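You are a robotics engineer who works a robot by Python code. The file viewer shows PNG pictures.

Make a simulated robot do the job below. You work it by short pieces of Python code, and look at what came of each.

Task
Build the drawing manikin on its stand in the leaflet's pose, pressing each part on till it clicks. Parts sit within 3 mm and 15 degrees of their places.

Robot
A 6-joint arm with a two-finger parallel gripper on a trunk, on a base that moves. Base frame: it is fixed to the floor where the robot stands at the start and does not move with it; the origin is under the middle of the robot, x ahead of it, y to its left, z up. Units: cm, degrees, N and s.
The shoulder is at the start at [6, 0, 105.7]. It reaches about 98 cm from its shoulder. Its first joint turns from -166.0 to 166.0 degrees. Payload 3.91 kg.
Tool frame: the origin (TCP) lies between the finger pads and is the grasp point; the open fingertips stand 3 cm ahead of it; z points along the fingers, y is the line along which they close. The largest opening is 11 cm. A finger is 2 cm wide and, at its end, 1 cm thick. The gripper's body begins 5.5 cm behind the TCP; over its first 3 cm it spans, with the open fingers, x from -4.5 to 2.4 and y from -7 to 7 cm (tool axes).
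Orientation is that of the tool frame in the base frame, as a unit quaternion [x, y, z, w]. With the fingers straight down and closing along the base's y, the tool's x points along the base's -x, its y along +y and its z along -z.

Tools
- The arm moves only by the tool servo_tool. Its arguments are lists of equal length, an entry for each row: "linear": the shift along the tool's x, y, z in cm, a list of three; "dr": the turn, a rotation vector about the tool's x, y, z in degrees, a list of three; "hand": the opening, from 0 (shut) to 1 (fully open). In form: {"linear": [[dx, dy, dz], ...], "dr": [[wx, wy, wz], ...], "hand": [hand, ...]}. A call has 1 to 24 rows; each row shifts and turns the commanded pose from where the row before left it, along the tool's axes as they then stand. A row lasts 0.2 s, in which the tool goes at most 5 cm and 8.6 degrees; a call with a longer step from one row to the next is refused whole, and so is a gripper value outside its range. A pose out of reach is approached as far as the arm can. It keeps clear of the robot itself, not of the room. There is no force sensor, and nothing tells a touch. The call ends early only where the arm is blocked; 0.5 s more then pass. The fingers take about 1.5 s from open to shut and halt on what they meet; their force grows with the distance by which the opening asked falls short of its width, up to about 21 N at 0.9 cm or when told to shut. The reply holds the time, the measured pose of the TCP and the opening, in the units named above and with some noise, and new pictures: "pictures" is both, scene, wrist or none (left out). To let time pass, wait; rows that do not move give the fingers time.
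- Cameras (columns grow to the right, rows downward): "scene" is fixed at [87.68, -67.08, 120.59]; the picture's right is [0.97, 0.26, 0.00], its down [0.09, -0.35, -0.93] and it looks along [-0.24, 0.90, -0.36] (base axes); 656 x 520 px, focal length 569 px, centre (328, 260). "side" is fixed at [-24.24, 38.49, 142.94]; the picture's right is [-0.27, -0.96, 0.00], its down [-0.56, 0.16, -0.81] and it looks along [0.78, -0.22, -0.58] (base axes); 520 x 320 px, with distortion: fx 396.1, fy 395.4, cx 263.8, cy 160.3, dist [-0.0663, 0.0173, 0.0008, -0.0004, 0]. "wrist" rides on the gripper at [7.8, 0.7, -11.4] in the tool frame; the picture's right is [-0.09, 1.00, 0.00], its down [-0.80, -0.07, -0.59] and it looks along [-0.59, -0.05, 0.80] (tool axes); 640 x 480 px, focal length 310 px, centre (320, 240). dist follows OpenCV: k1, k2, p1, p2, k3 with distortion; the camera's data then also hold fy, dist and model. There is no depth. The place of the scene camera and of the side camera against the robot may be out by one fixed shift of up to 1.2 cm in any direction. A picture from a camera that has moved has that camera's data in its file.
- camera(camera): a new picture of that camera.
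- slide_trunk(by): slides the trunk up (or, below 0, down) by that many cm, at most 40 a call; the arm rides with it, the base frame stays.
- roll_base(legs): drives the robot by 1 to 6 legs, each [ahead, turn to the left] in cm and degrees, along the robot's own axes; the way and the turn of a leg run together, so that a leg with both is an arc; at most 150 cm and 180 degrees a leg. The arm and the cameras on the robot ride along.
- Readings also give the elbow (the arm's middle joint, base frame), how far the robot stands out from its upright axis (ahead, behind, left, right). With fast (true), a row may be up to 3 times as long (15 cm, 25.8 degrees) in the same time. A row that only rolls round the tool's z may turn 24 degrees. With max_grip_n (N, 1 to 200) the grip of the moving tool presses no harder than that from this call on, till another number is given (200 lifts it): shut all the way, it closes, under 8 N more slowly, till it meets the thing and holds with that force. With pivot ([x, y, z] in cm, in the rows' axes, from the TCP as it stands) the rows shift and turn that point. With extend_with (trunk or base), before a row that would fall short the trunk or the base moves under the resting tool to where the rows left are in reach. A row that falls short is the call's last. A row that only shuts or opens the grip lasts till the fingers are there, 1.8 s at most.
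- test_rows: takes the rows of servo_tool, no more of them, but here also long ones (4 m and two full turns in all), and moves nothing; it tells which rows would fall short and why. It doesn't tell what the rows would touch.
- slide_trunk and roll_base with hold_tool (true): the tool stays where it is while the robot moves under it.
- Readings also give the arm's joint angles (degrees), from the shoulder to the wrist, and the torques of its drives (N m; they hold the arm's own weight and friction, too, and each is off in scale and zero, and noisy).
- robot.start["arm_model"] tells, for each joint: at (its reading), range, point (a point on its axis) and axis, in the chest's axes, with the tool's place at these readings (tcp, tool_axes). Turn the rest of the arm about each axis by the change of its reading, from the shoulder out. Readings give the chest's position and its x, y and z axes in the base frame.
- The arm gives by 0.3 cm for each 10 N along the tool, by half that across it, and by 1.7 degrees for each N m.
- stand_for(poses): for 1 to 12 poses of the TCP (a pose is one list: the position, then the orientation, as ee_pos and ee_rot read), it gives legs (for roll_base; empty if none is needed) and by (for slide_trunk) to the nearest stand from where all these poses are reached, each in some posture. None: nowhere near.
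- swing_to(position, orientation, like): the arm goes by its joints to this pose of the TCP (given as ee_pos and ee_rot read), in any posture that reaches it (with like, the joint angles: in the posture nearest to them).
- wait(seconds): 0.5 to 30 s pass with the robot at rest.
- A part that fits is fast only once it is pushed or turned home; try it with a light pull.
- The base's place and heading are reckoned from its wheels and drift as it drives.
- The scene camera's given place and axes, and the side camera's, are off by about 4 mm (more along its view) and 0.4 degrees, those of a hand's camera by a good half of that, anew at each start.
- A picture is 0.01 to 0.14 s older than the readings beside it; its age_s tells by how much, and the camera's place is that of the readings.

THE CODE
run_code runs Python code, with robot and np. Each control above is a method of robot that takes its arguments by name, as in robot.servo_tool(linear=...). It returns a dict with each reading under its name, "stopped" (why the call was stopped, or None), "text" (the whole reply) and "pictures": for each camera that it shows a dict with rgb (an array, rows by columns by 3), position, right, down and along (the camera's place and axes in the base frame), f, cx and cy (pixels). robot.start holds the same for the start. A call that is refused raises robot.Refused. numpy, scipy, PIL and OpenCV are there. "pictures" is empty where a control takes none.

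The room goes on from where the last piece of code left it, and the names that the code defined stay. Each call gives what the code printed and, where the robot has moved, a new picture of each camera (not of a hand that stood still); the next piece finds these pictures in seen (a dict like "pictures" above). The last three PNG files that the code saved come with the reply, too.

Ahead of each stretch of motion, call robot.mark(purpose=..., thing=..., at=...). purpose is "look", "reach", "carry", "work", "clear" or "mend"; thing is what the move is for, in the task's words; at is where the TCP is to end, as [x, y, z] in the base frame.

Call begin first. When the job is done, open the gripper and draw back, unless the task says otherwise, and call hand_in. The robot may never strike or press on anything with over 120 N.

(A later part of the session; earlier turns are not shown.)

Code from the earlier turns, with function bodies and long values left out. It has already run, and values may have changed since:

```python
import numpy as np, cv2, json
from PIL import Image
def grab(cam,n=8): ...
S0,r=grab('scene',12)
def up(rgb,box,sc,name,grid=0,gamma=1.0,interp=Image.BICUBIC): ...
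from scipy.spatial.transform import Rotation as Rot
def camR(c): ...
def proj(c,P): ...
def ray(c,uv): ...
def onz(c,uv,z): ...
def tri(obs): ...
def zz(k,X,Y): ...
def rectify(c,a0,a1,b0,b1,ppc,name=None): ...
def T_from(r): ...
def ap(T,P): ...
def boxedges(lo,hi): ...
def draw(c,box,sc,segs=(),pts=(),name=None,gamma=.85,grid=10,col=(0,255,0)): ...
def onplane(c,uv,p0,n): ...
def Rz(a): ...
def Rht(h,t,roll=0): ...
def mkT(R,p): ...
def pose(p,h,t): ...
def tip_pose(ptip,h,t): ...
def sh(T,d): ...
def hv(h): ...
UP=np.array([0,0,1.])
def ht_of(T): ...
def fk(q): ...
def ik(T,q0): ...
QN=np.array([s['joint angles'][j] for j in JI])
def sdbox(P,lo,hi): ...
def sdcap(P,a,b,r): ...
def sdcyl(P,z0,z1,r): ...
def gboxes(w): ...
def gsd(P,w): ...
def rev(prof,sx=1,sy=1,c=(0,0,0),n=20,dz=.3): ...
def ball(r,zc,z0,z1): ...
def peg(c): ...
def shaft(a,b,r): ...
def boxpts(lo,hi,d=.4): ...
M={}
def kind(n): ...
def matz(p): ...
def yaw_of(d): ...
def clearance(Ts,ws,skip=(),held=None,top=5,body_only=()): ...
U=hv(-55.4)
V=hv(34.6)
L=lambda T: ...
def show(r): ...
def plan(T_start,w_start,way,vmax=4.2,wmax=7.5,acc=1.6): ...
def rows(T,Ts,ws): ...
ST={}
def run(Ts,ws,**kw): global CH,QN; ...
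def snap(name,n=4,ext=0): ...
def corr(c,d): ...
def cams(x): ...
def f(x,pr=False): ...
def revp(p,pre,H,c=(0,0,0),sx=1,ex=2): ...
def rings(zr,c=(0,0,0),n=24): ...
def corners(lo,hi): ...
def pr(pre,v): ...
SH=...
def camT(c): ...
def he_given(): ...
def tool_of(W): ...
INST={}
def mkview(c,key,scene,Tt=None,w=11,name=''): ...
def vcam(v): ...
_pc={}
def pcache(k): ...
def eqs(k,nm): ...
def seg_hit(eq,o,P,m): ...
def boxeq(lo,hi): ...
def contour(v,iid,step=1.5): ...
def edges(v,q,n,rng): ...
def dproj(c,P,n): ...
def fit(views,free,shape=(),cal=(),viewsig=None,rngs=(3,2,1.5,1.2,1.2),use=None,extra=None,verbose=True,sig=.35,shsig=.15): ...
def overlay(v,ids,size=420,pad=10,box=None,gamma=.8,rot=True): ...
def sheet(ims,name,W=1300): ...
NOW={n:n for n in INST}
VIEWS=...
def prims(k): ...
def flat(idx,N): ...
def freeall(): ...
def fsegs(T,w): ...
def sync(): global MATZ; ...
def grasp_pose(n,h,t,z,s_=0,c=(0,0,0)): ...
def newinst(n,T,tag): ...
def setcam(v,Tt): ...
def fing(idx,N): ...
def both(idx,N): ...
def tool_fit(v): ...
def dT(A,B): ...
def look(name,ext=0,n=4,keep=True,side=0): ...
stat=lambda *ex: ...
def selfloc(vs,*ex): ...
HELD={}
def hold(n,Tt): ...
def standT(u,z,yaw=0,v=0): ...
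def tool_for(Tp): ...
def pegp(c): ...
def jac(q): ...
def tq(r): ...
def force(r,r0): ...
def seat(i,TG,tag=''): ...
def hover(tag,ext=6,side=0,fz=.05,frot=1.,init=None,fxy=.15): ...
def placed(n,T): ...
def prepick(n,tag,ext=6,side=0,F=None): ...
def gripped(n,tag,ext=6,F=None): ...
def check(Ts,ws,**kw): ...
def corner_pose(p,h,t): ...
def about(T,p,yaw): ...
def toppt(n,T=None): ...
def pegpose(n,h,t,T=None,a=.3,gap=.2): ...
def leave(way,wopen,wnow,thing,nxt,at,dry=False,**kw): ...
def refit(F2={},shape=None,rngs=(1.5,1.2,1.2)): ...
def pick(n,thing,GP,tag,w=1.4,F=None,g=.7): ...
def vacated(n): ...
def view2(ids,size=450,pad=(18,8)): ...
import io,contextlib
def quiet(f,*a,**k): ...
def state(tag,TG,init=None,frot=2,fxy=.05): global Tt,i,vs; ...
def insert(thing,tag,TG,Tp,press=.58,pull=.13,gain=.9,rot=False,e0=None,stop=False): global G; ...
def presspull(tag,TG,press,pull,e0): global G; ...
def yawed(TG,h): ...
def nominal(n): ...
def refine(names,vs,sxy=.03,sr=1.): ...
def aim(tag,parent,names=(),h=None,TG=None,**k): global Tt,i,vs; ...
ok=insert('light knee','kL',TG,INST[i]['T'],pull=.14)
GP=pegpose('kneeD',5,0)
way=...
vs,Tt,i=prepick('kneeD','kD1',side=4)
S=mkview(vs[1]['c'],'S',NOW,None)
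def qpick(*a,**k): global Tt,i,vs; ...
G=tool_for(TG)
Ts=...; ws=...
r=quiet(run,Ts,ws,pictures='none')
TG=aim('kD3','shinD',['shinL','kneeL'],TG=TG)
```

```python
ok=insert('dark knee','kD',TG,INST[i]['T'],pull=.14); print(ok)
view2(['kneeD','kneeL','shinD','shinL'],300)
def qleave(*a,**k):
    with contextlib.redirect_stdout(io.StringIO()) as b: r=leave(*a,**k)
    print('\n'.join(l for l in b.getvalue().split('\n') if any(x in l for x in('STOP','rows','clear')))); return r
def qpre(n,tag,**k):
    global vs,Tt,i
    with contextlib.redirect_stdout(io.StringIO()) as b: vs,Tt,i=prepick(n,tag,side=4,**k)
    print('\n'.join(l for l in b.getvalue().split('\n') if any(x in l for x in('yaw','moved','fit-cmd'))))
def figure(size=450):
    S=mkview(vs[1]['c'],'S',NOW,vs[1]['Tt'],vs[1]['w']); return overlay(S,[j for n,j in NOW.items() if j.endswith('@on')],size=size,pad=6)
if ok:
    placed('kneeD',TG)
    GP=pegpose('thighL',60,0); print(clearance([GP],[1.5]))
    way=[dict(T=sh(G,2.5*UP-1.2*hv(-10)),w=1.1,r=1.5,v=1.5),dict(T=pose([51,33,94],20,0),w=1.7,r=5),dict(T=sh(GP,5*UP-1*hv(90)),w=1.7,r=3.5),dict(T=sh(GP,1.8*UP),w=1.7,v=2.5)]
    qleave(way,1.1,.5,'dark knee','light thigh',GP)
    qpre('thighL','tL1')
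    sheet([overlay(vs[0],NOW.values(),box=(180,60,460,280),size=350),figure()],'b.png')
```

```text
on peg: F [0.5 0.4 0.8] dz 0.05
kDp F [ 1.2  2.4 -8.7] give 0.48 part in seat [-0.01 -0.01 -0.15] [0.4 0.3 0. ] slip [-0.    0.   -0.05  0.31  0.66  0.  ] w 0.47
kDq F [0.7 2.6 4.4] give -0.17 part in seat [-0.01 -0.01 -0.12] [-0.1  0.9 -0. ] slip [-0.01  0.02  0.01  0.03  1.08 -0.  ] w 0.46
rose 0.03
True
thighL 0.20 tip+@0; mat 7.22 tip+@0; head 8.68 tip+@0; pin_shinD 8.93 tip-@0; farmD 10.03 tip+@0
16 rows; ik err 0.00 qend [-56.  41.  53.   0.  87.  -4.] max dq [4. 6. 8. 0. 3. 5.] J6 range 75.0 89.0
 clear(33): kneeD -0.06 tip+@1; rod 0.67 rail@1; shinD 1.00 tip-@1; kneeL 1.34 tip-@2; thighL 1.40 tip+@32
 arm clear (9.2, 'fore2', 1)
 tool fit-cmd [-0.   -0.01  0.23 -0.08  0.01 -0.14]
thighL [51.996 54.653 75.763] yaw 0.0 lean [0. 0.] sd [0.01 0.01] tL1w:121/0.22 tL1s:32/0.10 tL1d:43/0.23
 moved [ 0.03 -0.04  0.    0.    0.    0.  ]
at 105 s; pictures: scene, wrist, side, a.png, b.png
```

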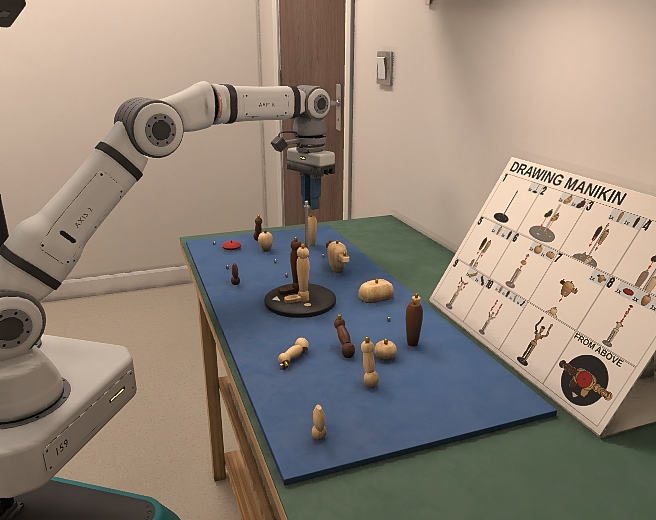

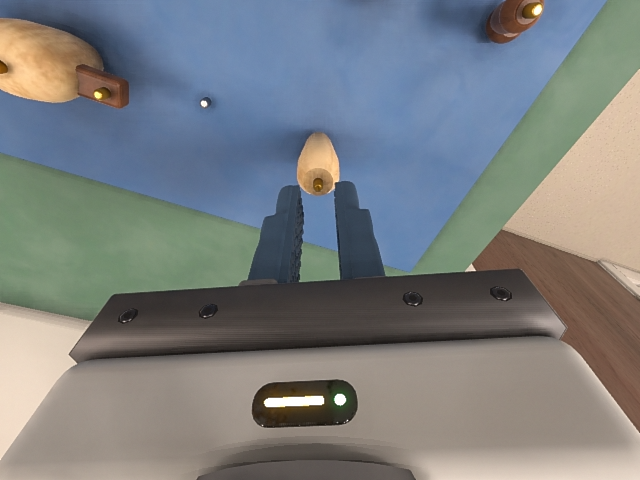

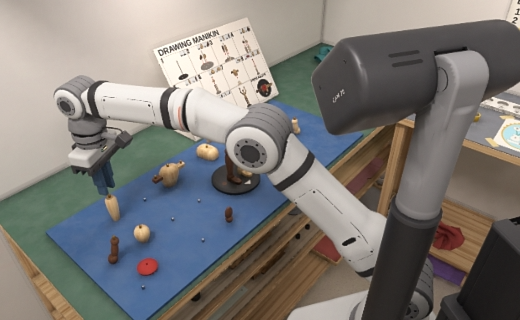

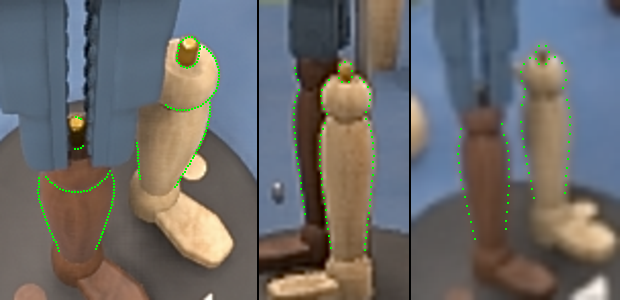

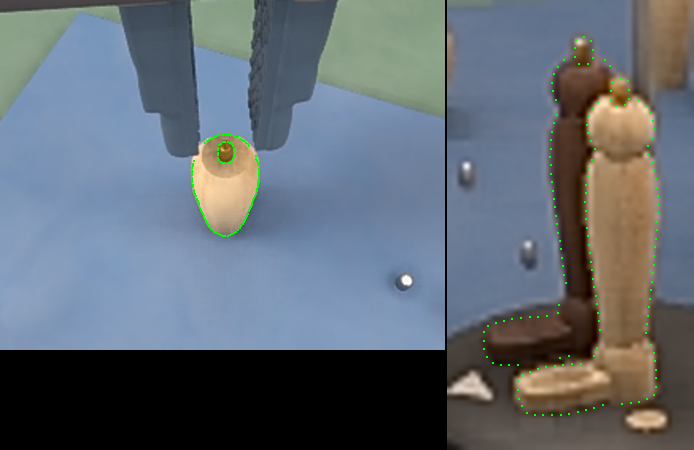

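```python
qpick('thighL','light thigh',pegpose('thighL',60,0),'tL2')
assert .35<ST['r']['gripper_width']<.65
vacated('thighL')
TG=yawed(mkT(np.eye(3),toppt('kneeL')),68); G=tool_for(TG); print(ht_of(G))
Ts,ws=plan(ST['T'],0,[dict(T=sh(ST['T'],4*UP),r=2.2,v=1.4),dict(T=pose([50,32,99],62,0),r=7),dict(T=sh(G,3.2*UP-6*V-1*U),r=3.5),dict(T=sh(G,2.6*UP-1.5*V+.5*U),r=1.2,v=2),dict(T=sh(G,1.5*UP),v=1.2)],vmax=3.8)
check(Ts,[.5]*len(Ts),held=('thighL',HELD['T'],'pin_thighL'))
robot.mark(purpose='carry',thing='light thigh',at=list(G[:3,3]))
r=quiet(run,Ts,ws,pictures='none'); R0=r
TG=aim('tL3','kneeL',['shinL','shinD','kneeD'],TG=TG)
view2(['thighL','kneeD','kneeL','shinD','shinL'],450)
```

```text
F [ 0.8 -0.1  0.3]
 moved by grip [-0.02  0.    0.    0.36  0.07  0.  ] in tool [-0.007  0.042 10.169] axis [ 0.005 -0.005 -1.   ]
 corner over top [-0.48 -0.84  0.17] tip [0.02 0.02 0.17] w 0.46
[68.    -0.29  -0.281]
18 rows; ik err 0.00 qend [-26.  14.  78.  -0.  88. -42.] max dq [4. 5. 7. 0. 2. 6.] J6 range 84.0 89.0
 clear(40): rod 0.64 held@39; kneeL 0.75 held@39; shinL 2.37 held@39; kneeD 2.97 held@39; shinD 3.87 held@39
 arm clear (17.7, 'fore2', 17)
  kneeL base [ 2.   -0.03  8.2 ] top [ 1.99 -0.03  9.81]
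  shinL base [ 2.01 -0.03  1.78] top [ 2.   -0.04  8.18]
  shinD base [-2.    0.03  1.84] top [-2.04 -0.    8.24]
  kneeD base [-2.02  0.02  8.21] top [-2.   -0.    9.82]
tL3 tool-cmd [ 0.03  0.02 -0.01 -0.11 -0.04  0.19] slip [-0.01 -0.03  0.   -0.78  0.38 -0.  ] w 0.46
 part-seat [ 0.04 -0.04  1.49 -0.89  0.34  0.19] via grip [ 0.05 -0.01  1.48 -0.11 -0.04  0.19]
at 111 s; pictures: scene, wrist, side, a.png
```

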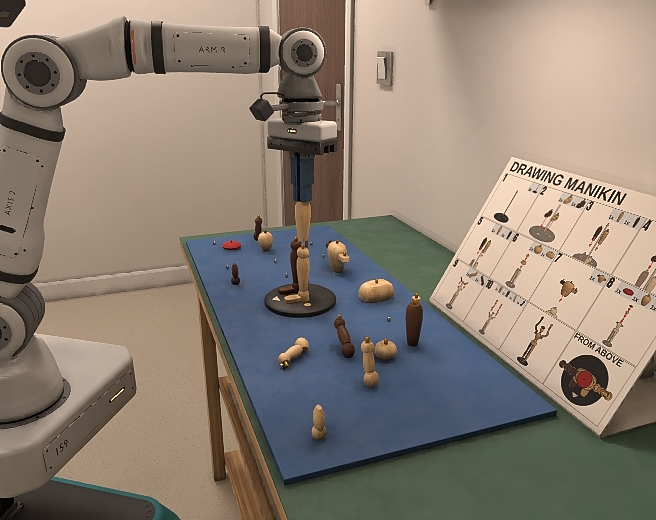

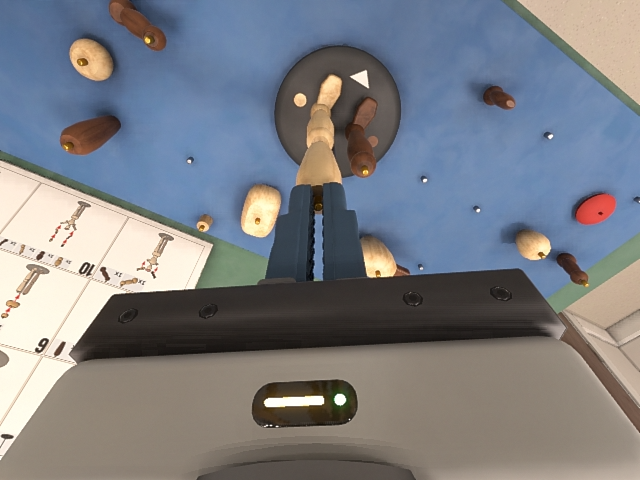

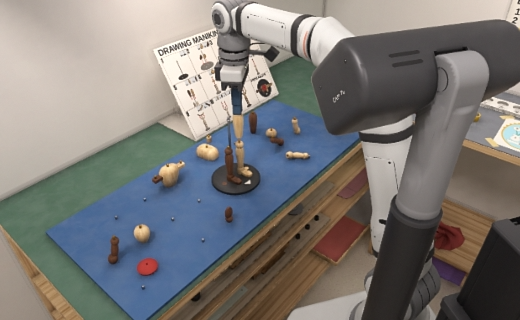

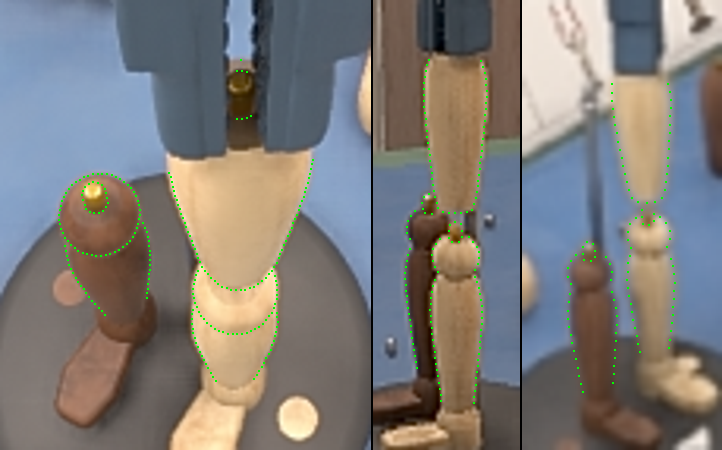

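```python
ok=insert('light thigh','tL',TG,Tt@HELD['T'],pull=.14); print(ok)
view2(['thighL','kneeD','kneeL'],300)
if ok:
    placed('thighL',TG)
    GP=pegpose('thighD',0,0); print(clearance([GP],[1.5]),ik(GP,QN))
    way=[dict(T=sh(G,2.5*UP),w=1.1,r=1.5,v=1.5),dict(T=pose([69,14,99],35,0),w=1.7,r=5),dict(T=sh(GP,6*UP-1*hv(0)),w=1.7,r=3.5),dict(T=sh(GP,1.8*UP),w=1.7,v=2.5)]
    qleave(way,1.1,.5,'light thigh','dark thigh',GP,dry=True)
```

```text
on peg: F [ 0.6  0.2 -0.1] dz -0.05
tLp F [ 0.7  1.3 -9.2] give 0.53 part in seat [ 0.01  0.   -0.04] [-0.3 -0.1 -0. ] slip [ 0.02  0.02 -0.   -0.32  0.01 -0.14] w 0.46
tLq F [1.7 1.2 2.9] give -0.15 part in seat [ 0.02  0.   -0.02] [-0.5  0.1 -0. ] slip [ 0.02  0.    0.01 -0.47 -0.04 -0.13] w 0.46
rose 0.02
True
thighD 0.20 tip+@0; waist 5.75 tip-@0; mat 7.20 tip+@0; pin_shinL 8.96 tip+@0; uarmD 9.81 tip-@0 (array([-11.384,  42.866,  51.497,  -0.002,  85.645,  11.385]), np.float64(1.6985249486511707e-12))
18 rows; ik err 0.00 qend [-11.  43.  48.  -0.  89.  11.] max dq [3. 4. 4. 0. 2. 6.] J6 range 86.0 93.0
 clear(29): thighL -0.06 tip-@1; rod 0.76 tip+@1; thighD 1.40 tip+@28; kneeL 6.39 tip+@1; kneeD 6.65 tip+@2
 arm clear (12.3, 'fore2', 17)
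at 113 s; pictures: scene, wrist, side, a.png
```

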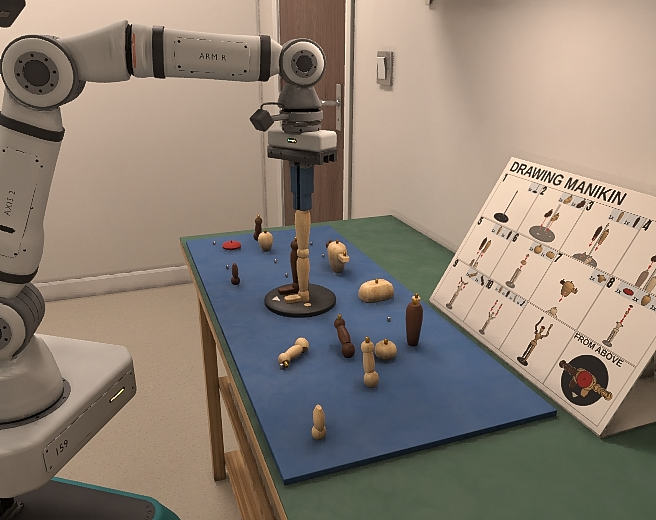

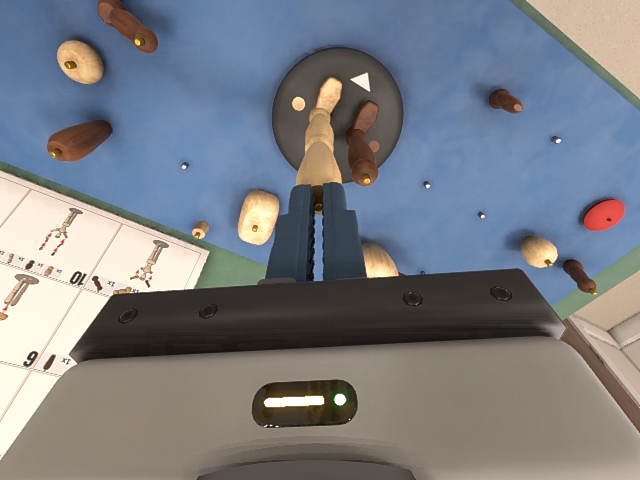

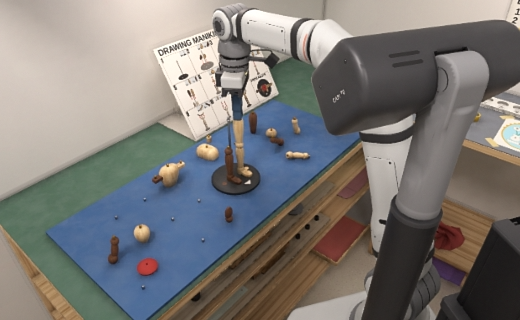

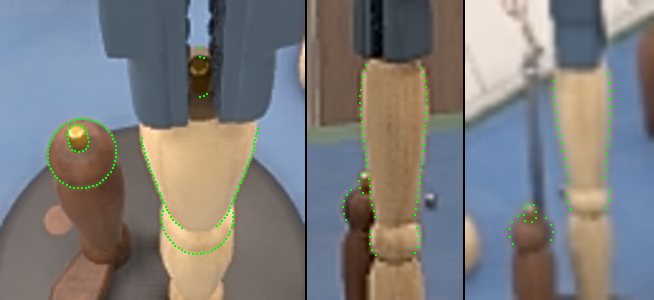

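```python
qleave(way,1.1,.5,'light thigh','dark thigh',GP)
qpre('thighD','tD1')
sheet([overlay(vs[0],NOW.values(),box=(180,60,460,280),size=350),figure(550)],'a.png')
rectify(vcam(vs[0]),20,42.5,-0.5,10.5,58,'b.png')
```

```text
18 rows; ik err 0.00 qend [-11.  43.  48.  -0.  89.  11.] max dq [3. 4. 4. 0. 2. 6.] J6 range 86.0 93.0
 clear(29): thighL -0.06 tip-@1; rod 0.76 tip+@1; thighD 1.40 tip+@28; kneeL 6.39 tip+@1; kneeD 6.65 tip+@2
 arm clear (12.3, 'fore2', 17)
 tool fit-cmd [ 0.19  0.   -0.08  0.14  0.01  0.38]
thighD [80.709 13.183 75.749] yaw 0.0 lean [0. 0.] sd [0.01 0.01] tD1w:127/0.21 tD1s:74/0.15 tD1d:38/0.18
 moved [-0.02 -0.01  0.    0.    0.    0.  ]
at 118 s; pictures: scene, wrist, side, a.png, b.png
```

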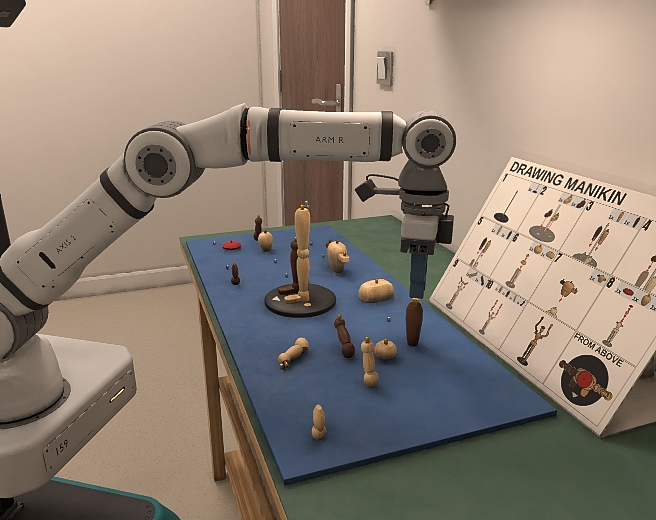

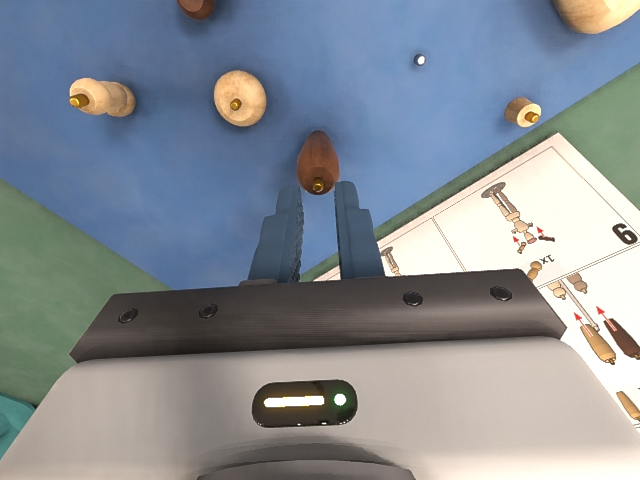

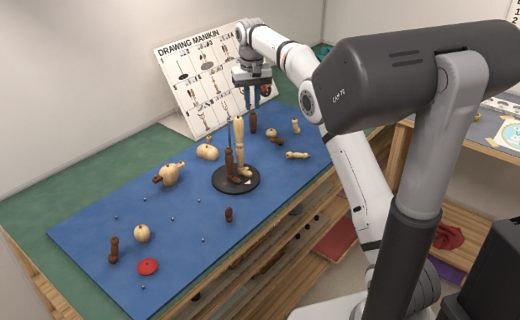

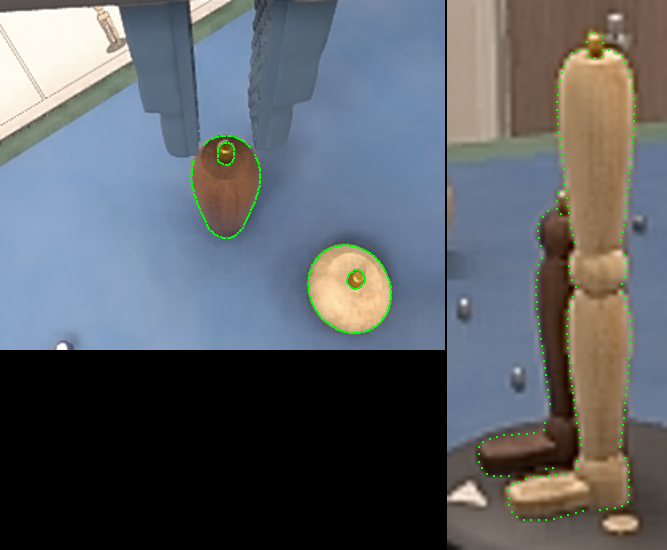

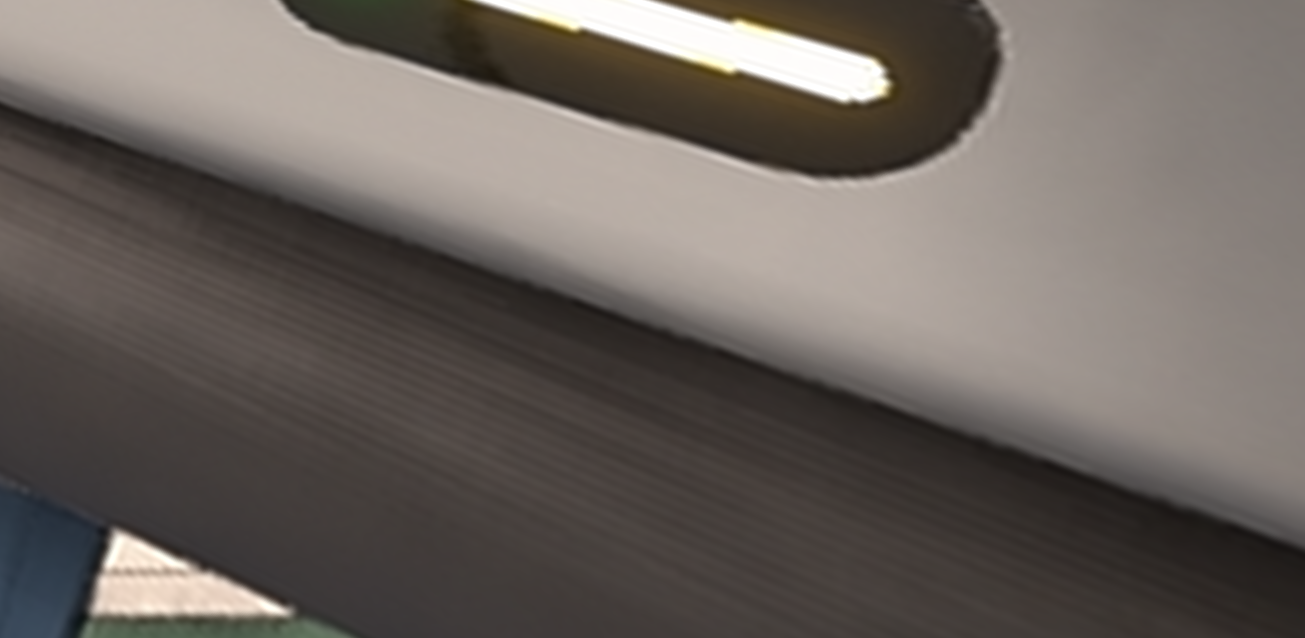

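```python
qpick('thighD','dark thigh',pegpose('thighD',0,0),'tD2')
assert .35<ST['r']['gripper_width']<.65
vacated('thighD')
TG=yawed(mkT(np.eye(3),toppt('kneeD')),0); G=tool_for(TG); print(ht_of(G))
Ts,ws=plan(ST['T'],0,[dict(T=sh(ST['T'],9*UP),r=4.5,v=1.8),dict(T=sh(G,2.6*UP-6.5*V+9*U),r=6),dict(T=sh(G,3*UP-6*V+0*U),r=3.5),dict(T=sh(G,2.6*UP-1.5*V-.4*U),r=1.2,v=2),dict(T=sh(G,1.5*UP),v=1.2)],vmax=3.8)
check(Ts,[.5]*len(Ts),held=('thighD',HELD['T'],'pin_thighD'))
robot.mark(purpose='carry',thing='dark thigh',at=list(G[:3,3]))
r=quiet(run,Ts,ws,pictures='none'); R0=r
TG=aim('tD3','kneeD',['shinL','shinD','kneeL','thighL'],TG=TG)
view2(['thighL','thighD','kneeD','kneeL','shinD','shinL'],450)
```

```text
F [ 1.   0.4 -0.1]
 moved by grip [ 0.    0.02 -0.   -0.09  0.2   0.  ] in tool [-0.029 -0.057 10.308] axis [-0.002  0.005 -1.   ]
 corner over top [-1.04  0.02  0.31] tip [-0.04  0.02  0.31] w 0.45
[0.    0.098 0.279]
19 rows; ik err 0.00 qend [-30.  13.  79.   0.  88.  30.] max dq [ 4.  7. 10.  0.  3.  4.] J6 range 86.0 98.0
 clear(43): rod 0.62 held@42; kneeD 0.74 held@42; thighL 1.39 held@42; shinD 2.33 held@42; kneeL 2.95 held@42
 arm clear (12.1, 'fore2', 0)
  kneeD base [-2.    0.01  8.21] top [-1.98 -0.01  9.82]
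  shinL base [ 2.01 -0.03  1.78] top [ 2.   -0.02  8.18]
  shinD base [-1.99  0.02  1.84] top [-1.96  0.01  8.24]
  kneeL base [ 1.99 -0.04  8.19] top [ 1.97 -0.03  9.81]
  thighL base [ 1.98 -0.05  9.82] top [ 2.03 -0.02 16.82]
tD3 tool-cmd [-0.13  0.11 -0.02 -0.13  0.06 -0.13] slip [ 0.06  0.05 -0.    0.12 -0.41  0.  ] w 0.46
 part-seat [-0.1   0.16  1.49 -0.01 -0.35 -0.13] via grip [-0.15  0.11  1.49 -0.13  0.06 -0.13]
at 124 s; pictures: scene, wrist, side, a.png
```

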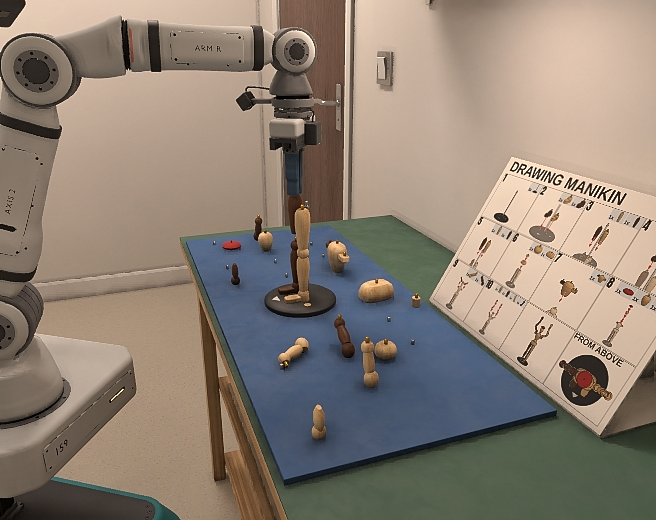

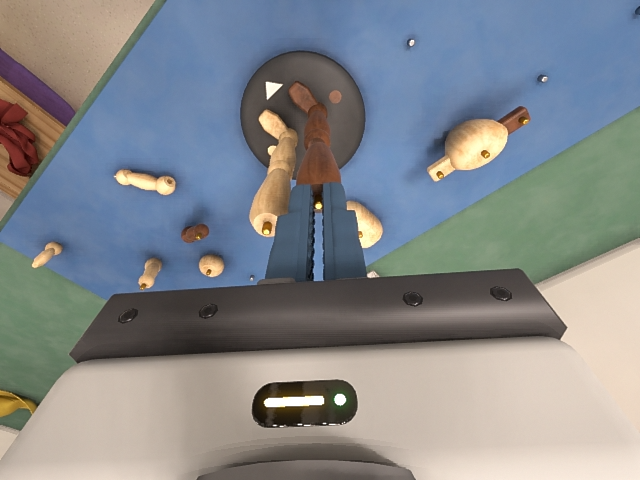

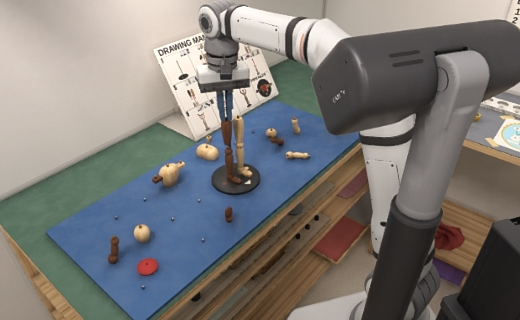

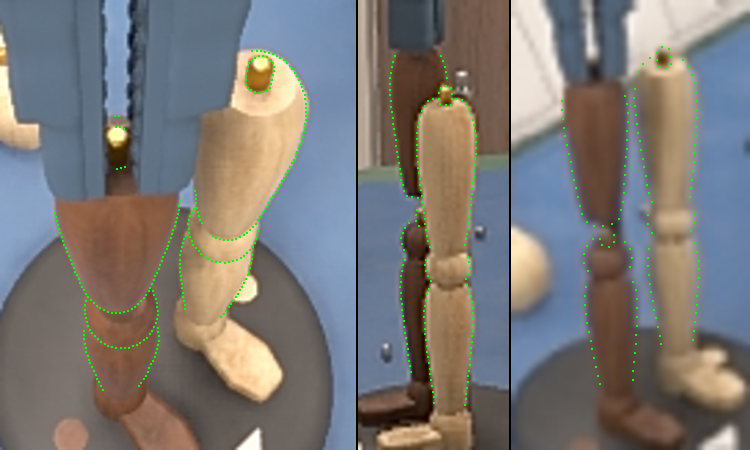

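```python
Tp=INST[i]['T'].copy(); Tp[:3,3]=(Tp[:3,3]+(Tt@HELD['T'])[:3,3])/2
ok=insert('dark thigh','tD',TG,Tp,press=.68,pull=.14); print(ok)
view2(['thighD','thighL','kneeD','kneeL'],300)
def byname(n): return [v for v in VIEWS if v['name']==n][-1]
def crop(v,iid,size=300,pad=6):
    c=vcam(v); uv=proj(c,ap(INST[iid]['T'],M[INST[iid]['k']])); lo=uv.min(0)-pad;hi=uv.max(0)+pad; box=(int(lo[0]),int(lo[1]),int(hi[0])+1,int(hi[1])+1)
    im=up(v['c']['rgb'],box,size/(box[3]-box[1]),None,gamma=1.3); return im.rotate(180) if v['key']=='W' else im
sheet([crop(byname(n),'pelvis') for n in('S0','fL1w','sL1w','sL3w','sL4w','sD2w','sD3w','kL3w','fL3w')],'b.png')
```

```text
on peg: F [-0.  -0.2 -0.6] dz 0.04
tDp F [  2.2   0.1 -11. ] give 0.49 part in seat [ 0.01  0.   -0.12] [-0.3  1.  -0. ] slip [-0.06  0.04  0.05 -0.24  1.06  0.09] w 0.46
tDq F [1.5 0.4 1.8] give -0.15 part in seat [ 0.01 -0.   -0.11] [-0.3  1.1 -0. ] slip [-0.05  0.05  0.05 -0.16  1.07  0.09] w 0.46
rose 0.01
True
at 126 s; pictures: scene, wrist, side, a.png, b.png
```

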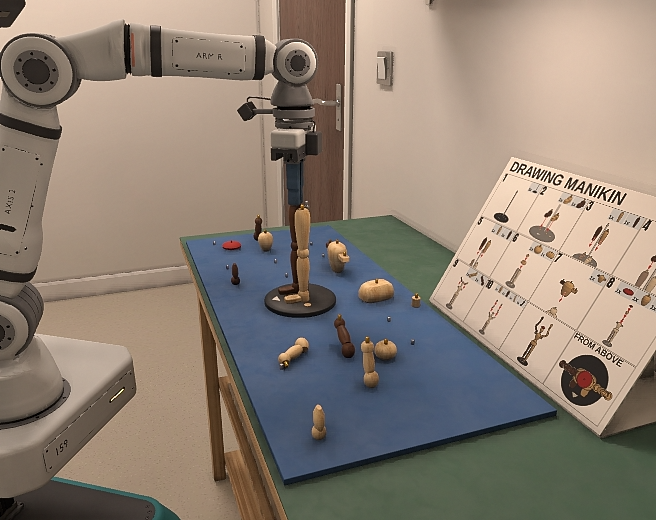

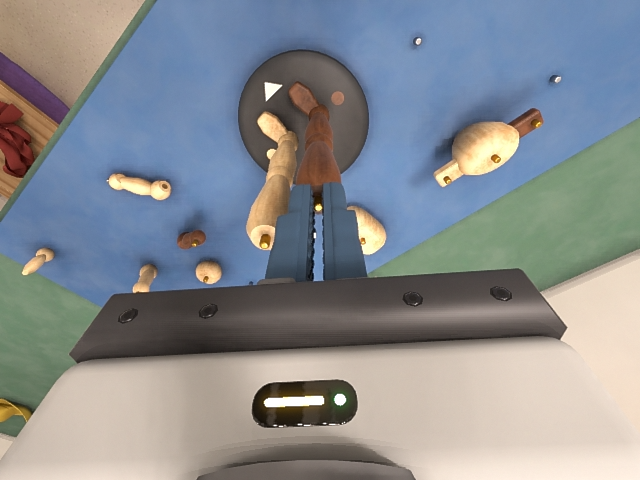

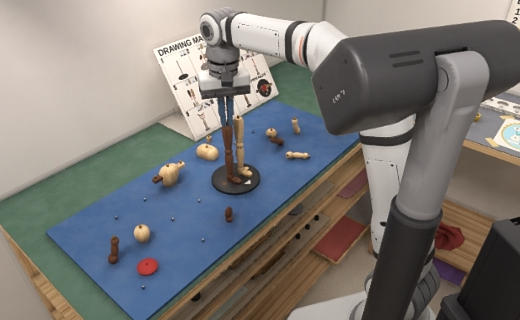

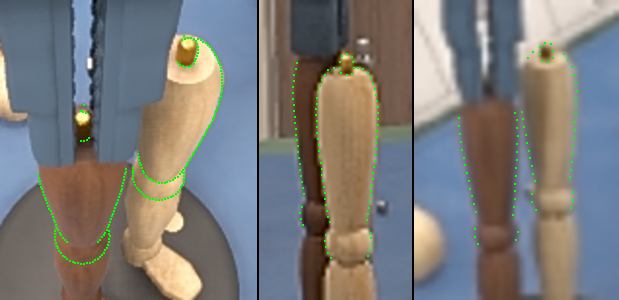

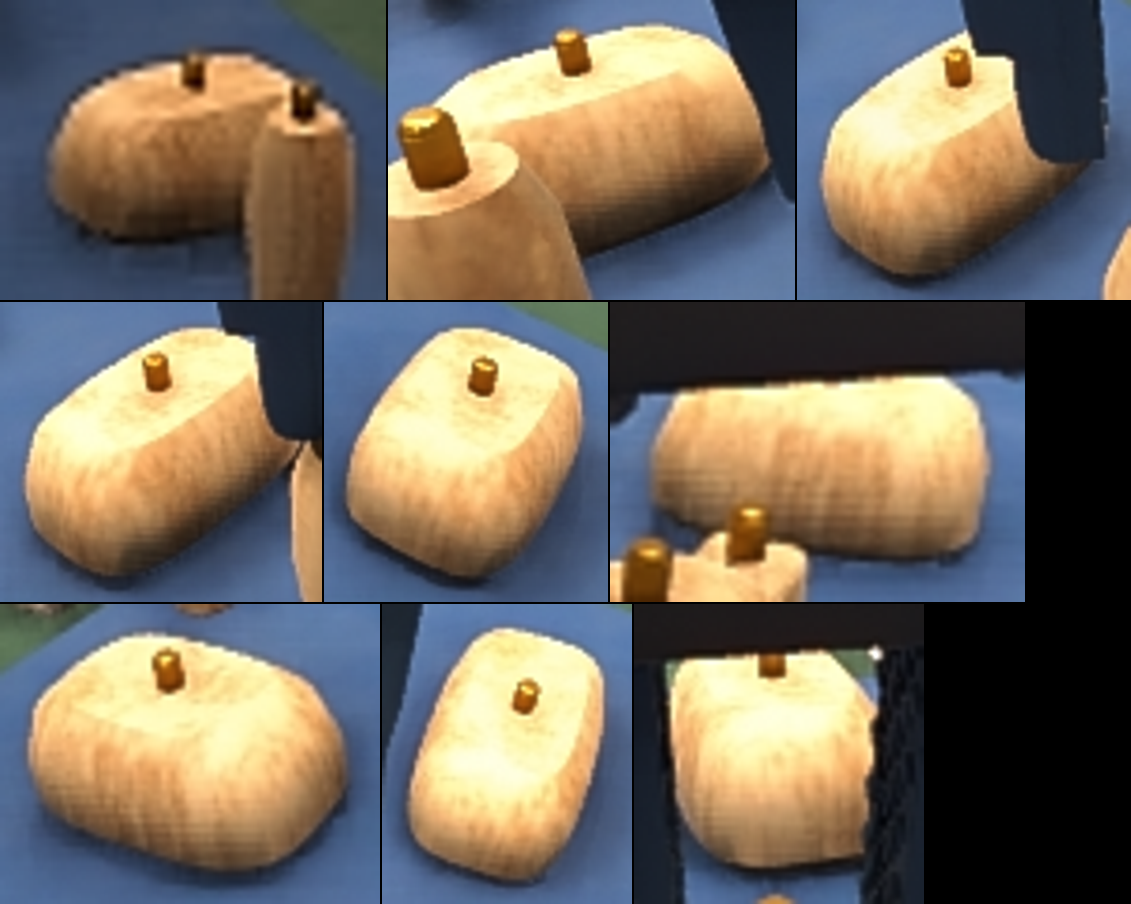

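```python
TG_tD=TG.copy(); G_tD=G.copy()
_prims1=prims
SH['pelvis'].update(cy=0.,cx=0.,ty=0.,by=0.)
def prims(k):
    d=_prims1(k)
    if k=='pelvis':
        p=SH[k]; b=d['b']; t=b[:,2]/p['H']; b[:,1]+=p['cy']+p['ty']*t**2+p['by']*(1-t)**4; b[:,0]+=p['cx']
    return d
_pc.clear()
VV=[byname(n) for n in('S0','D0','W2','fL1w','sL1w','sL3w','sL4w','sD1w','sD2w','sD3w','kL3w','tL3w','tD1w','tD1s')]
fit(VV,{'pelvis':dict(x=.3,y=.3,rz=5)},shape=['pelvis'],verbose=2,shsig=.4,rngs=(3,2,1.5,1.2,1.2,1.2))
print({a:round(float(b),2) for a,b in SH['pelvis'].items()})
sheet([overlay(byname(n),['pelvis'],size=330,pad=6,gamma=1.3) for n in('fL1w','sL3w','sL4w','sD2w','sD3w','kL3w','tL3w')],'a.png')
# the leaflet's pelvis, from the pictures so far
ims=[Image.fromarray(rectify(vcam(byname('tL3w')),10.5,21,9.5,19.5,60)),Image.fromarray(rectify(vcam(byname('fL3w')),31,42,0,10,60))]
sheet(ims,'b.png')
```

```text
pelvis [72.049 29.183 75.754] yaw 43.1 lean [0. 0.] sd [0.01 0.01 0.16] S0:51/0.10 D0:46/0.11 W2:68/0.14 fL1w:104/0.10 sL1w:113/0.12 sL3w:130/0.18 sL4w:150/0.12 sD1w:82/0.16 sD2w:49/0.15 sD3w:139/0.17 kL3w:130/0.19 tL3w:93/0.18 tD1w:68/0.25 tD1s:70/0.10
{'H': 3.02, 'sx': 1.56, 'ex': 3.32, 'r0': 1.84, 'r1': 2.08, 'r2': 2.13, 'r3': 2.09, 'r4': 1.95, 'r5': 1.7, 'r6': 1.39, 'cy': 0.01, 'cx': 0.01, 'ty': -0.01, 'by': -0.01}
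at 126 s; pictures: a.png, b.png
```

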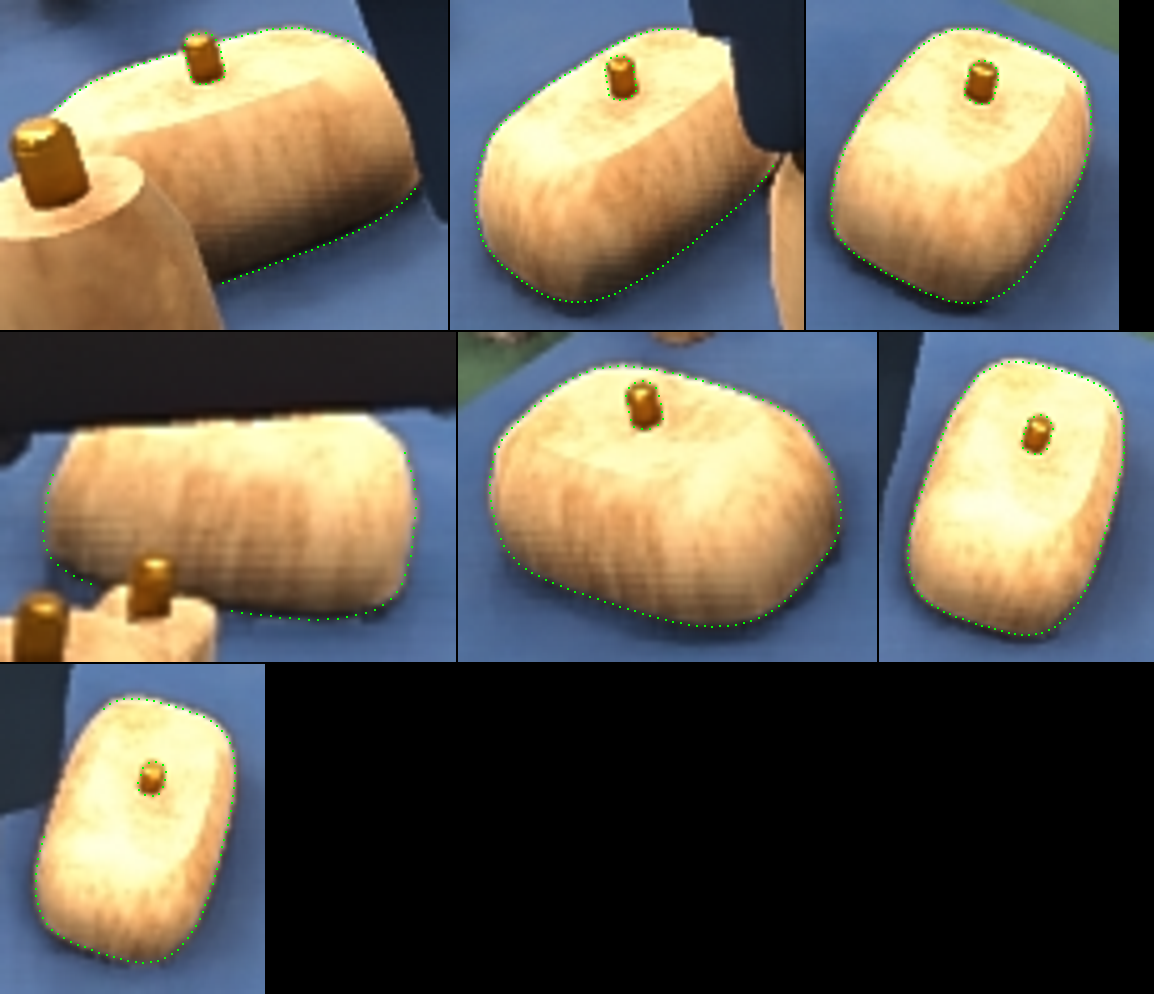

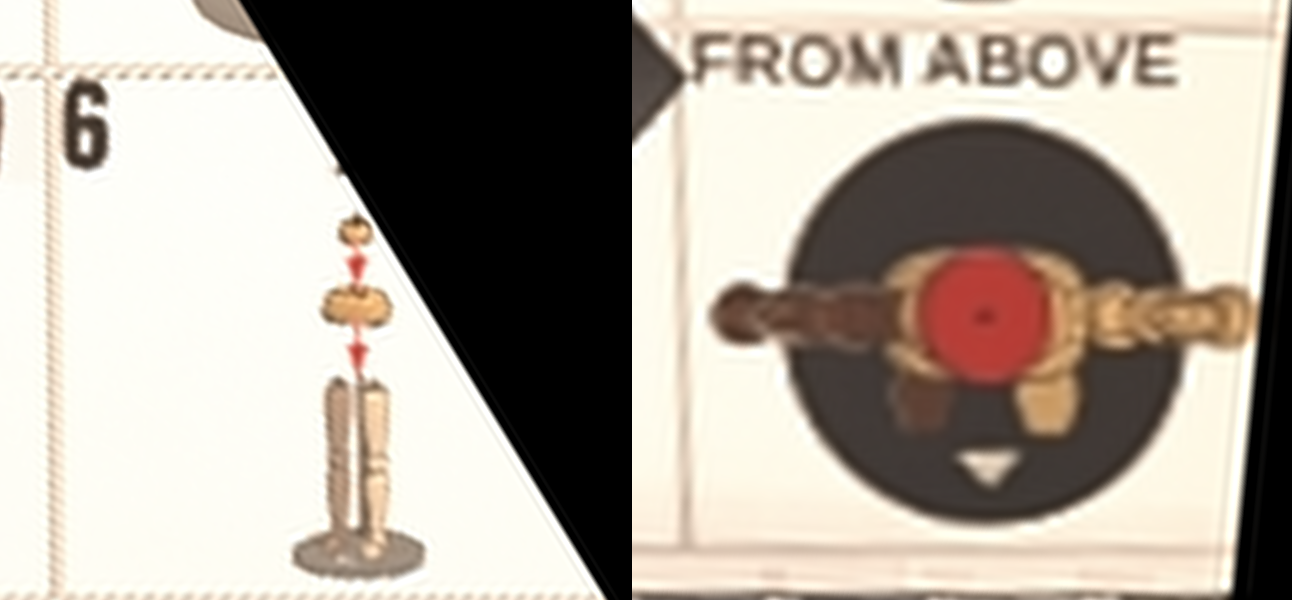

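```python
for k in('cx','cy','ty','by'): SH['pelvis'][k]=0.
G=G_tD; placed('thighD',TG_tD)
for n in('shinL','shinD','kneeL','kneeD','thighL','thighD'): INST[NOW[n]]['T']=nominal(n)
sync()
GP=pegpose('pelvis',55,0); print(clearance([GP],[1.5]),ik(GP,QN)[0].round())
way=[dict(T=sh(G,4.5*UP),w=1.1,r=2.5,v=1.8),dict(T=sh(pegpose('pelvis',45,0),19.5*UP),w=1.7,r=5),dict(T=sh(GP,8*UP),w=1.7,r=3),dict(T=sh(GP,1.8*UP),w=1.7,v=3)]
qleave(way,1.1,.5,'dark thigh','pelvis',GP,dry=True)
quiet(check,[GP],[1.5]); check([sh(GP,1*UP),GP],[1.5,1.5],top=1)
```

```text
pelvis 0.20 tip+@0; thighL 3.10 cam@0; mat 3.23 tip+@0; rod 3.88 cam@0; neck 5.26 tip-@0 [-27.  38.  67.  -0.  75. -28.]
18 rows; ik err 0.00 qend [-27.  37.  65.  -0.  78. -28.] max dq [ 1.  5. 10.  0.  8.  8.] J6 range 78.0 105.0
 clear(34): thighD -0.14 tip+@1; rod 0.72 tip-@1; thighL 1.09 tip-@2; pelvis 1.41 tip+@33; mat 5.03 tip+@33
 arm clear (5.2, 'fore2', 17)
2 rows; ik err 0.00 qend [-27.  38.  67.  -0.  75. -28.] max dq [ 3. 25. 16.  0.  9. 58.] J6 range 75.0 86.0
 clear(15): rod -0.46 tip-@1
 arm clear (3.9, 'fore2', 1)
at 126 s; pictures: none, as the robot has not moved
```

```python
qleave(way,1.1,.5,'dark thigh','pelvis',GP)
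qpre('pelvis','p1')
sheet([overlay(vs[0],NOW.values(),box=(180,60,460,280),size=350),figure(550)],'a.png')
```

```text
18 rows; ik err 0.00 qend [-27.  37.  65.  -0.  78. -28.] max dq [ 1.  5. 10.  0.  8.  8.] J6 range 78.0 105.0
 clear(34): thighD -0.14 tip+@1; rod 0.72 tip-@1; thighL 1.09 tip-@2; pelvis 1.41 tip+@33; mat 5.03 tip+@33
 arm clear (5.2, 'fore2', 17)
 tool fit-cmd [-0.25  0.03 -0.03  0.13 -0.04 -0.1 ]
pelvis [72.03  29.155 75.754] yaw 42.5 lean [0. 0.] sd [0.01 0.01 0.32] p1w:164/0.21 p1s:70/0.10 p1d:33/0.13
 moved [-0.02 -0.03  0.    0.    0.   -0.57]
at 131 s; pictures: scene, wrist, side, a.png
```

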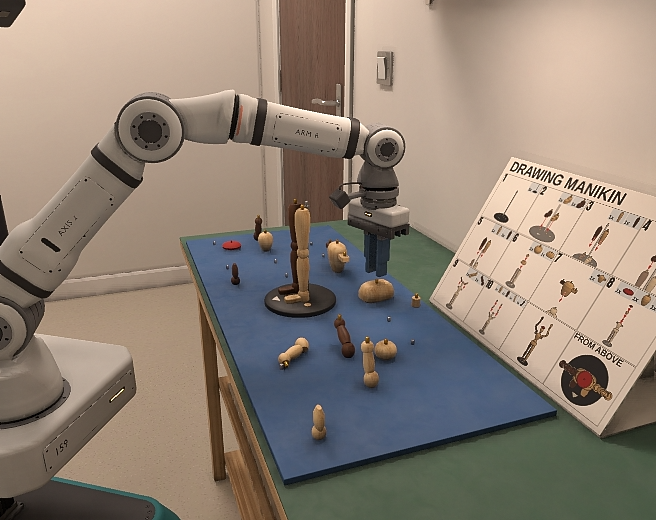

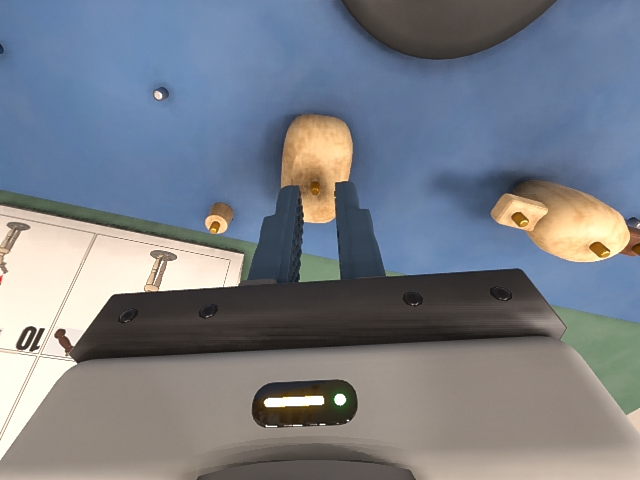

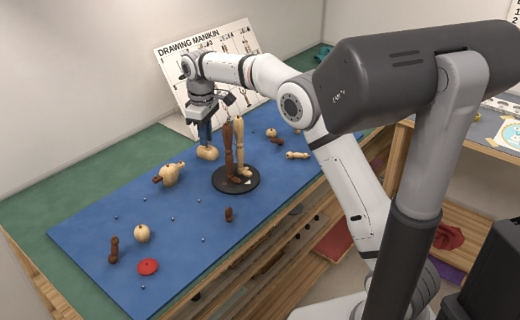

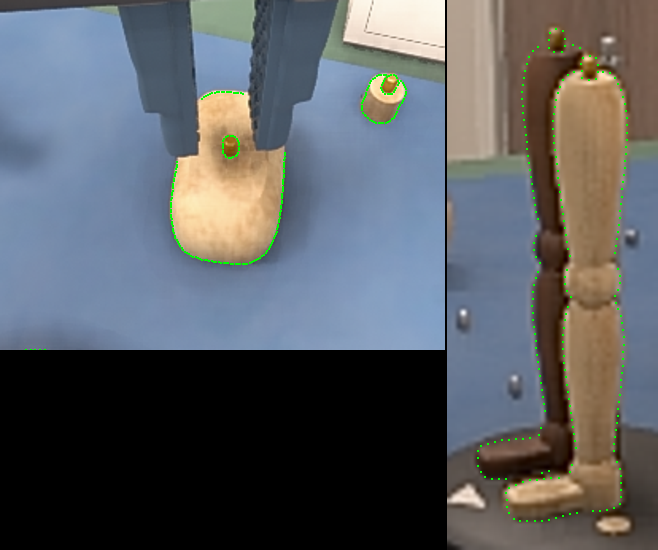

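```python
qpick('pelvis','pelvis',pegpose('pelvis',55,0,gap=.18),'p2',g=.8)
assert .35<ST['r']['gripper_width']<.65
print(yaw_of(INST[i]['T'][:3,0]))
pc=np.array([68,24,101.]); d=np.array(S0['position'])-pc; hd=yaw_of(d)
Rl=Rot.from_rotvec(-38*hv(hd+90),degrees=True).as_matrix()
TL=mkT(Rl@INST[i]['T'][:3,:3],pc); GL=tool_for(TL); print(GL[:3,2],GL[:3,3],ik(GL,QN))
Ts,ws=plan(ST['T'],0,[dict(T=sh(ST['T'],14*UP),r=6,v=3),dict(T=GL)],vmax=3.8,wmax=6.5)
check(Ts,[.5]*len(Ts),held=('pelvis',HELD['T']))
```

```text
F [0.6 0.6 0. ]
 moved by grip [ 0.05 -0.07  0.   -0.54 -0.44  0.21] in tool [ 0.184 -0.03   6.27 ] axis [-0.005  0.014 -1.   ]
 corner over top [-0.47 -0.69  0.25] tip [0.11 0.13 0.25] w 0.47
42.710739259957876
[ 0.129 -0.6   -0.79 ] [ 67.276  27.899 105.86 ] (array([-39.278,  37.89 ,  36.673, -38.968, 115.   , -30.878]), np.float64(1.5303602079166456))
12 rows; ik err 1.53 qend [-39.  38.  37. -39. 115. -31.] max dq [2. 2. 7. 7. 7. 1.] J6 range 76.0 115.0
 clear(22): thighL 3.53 cam@0; neck 4.00 held@0; rod 4.14 cam@0; mat 4.18 tip+@0; thighD 6.05 cam@0
 arm clear (4.6, 'fore2', 0)
at 132 s; pictures: scene, wrist, side
```

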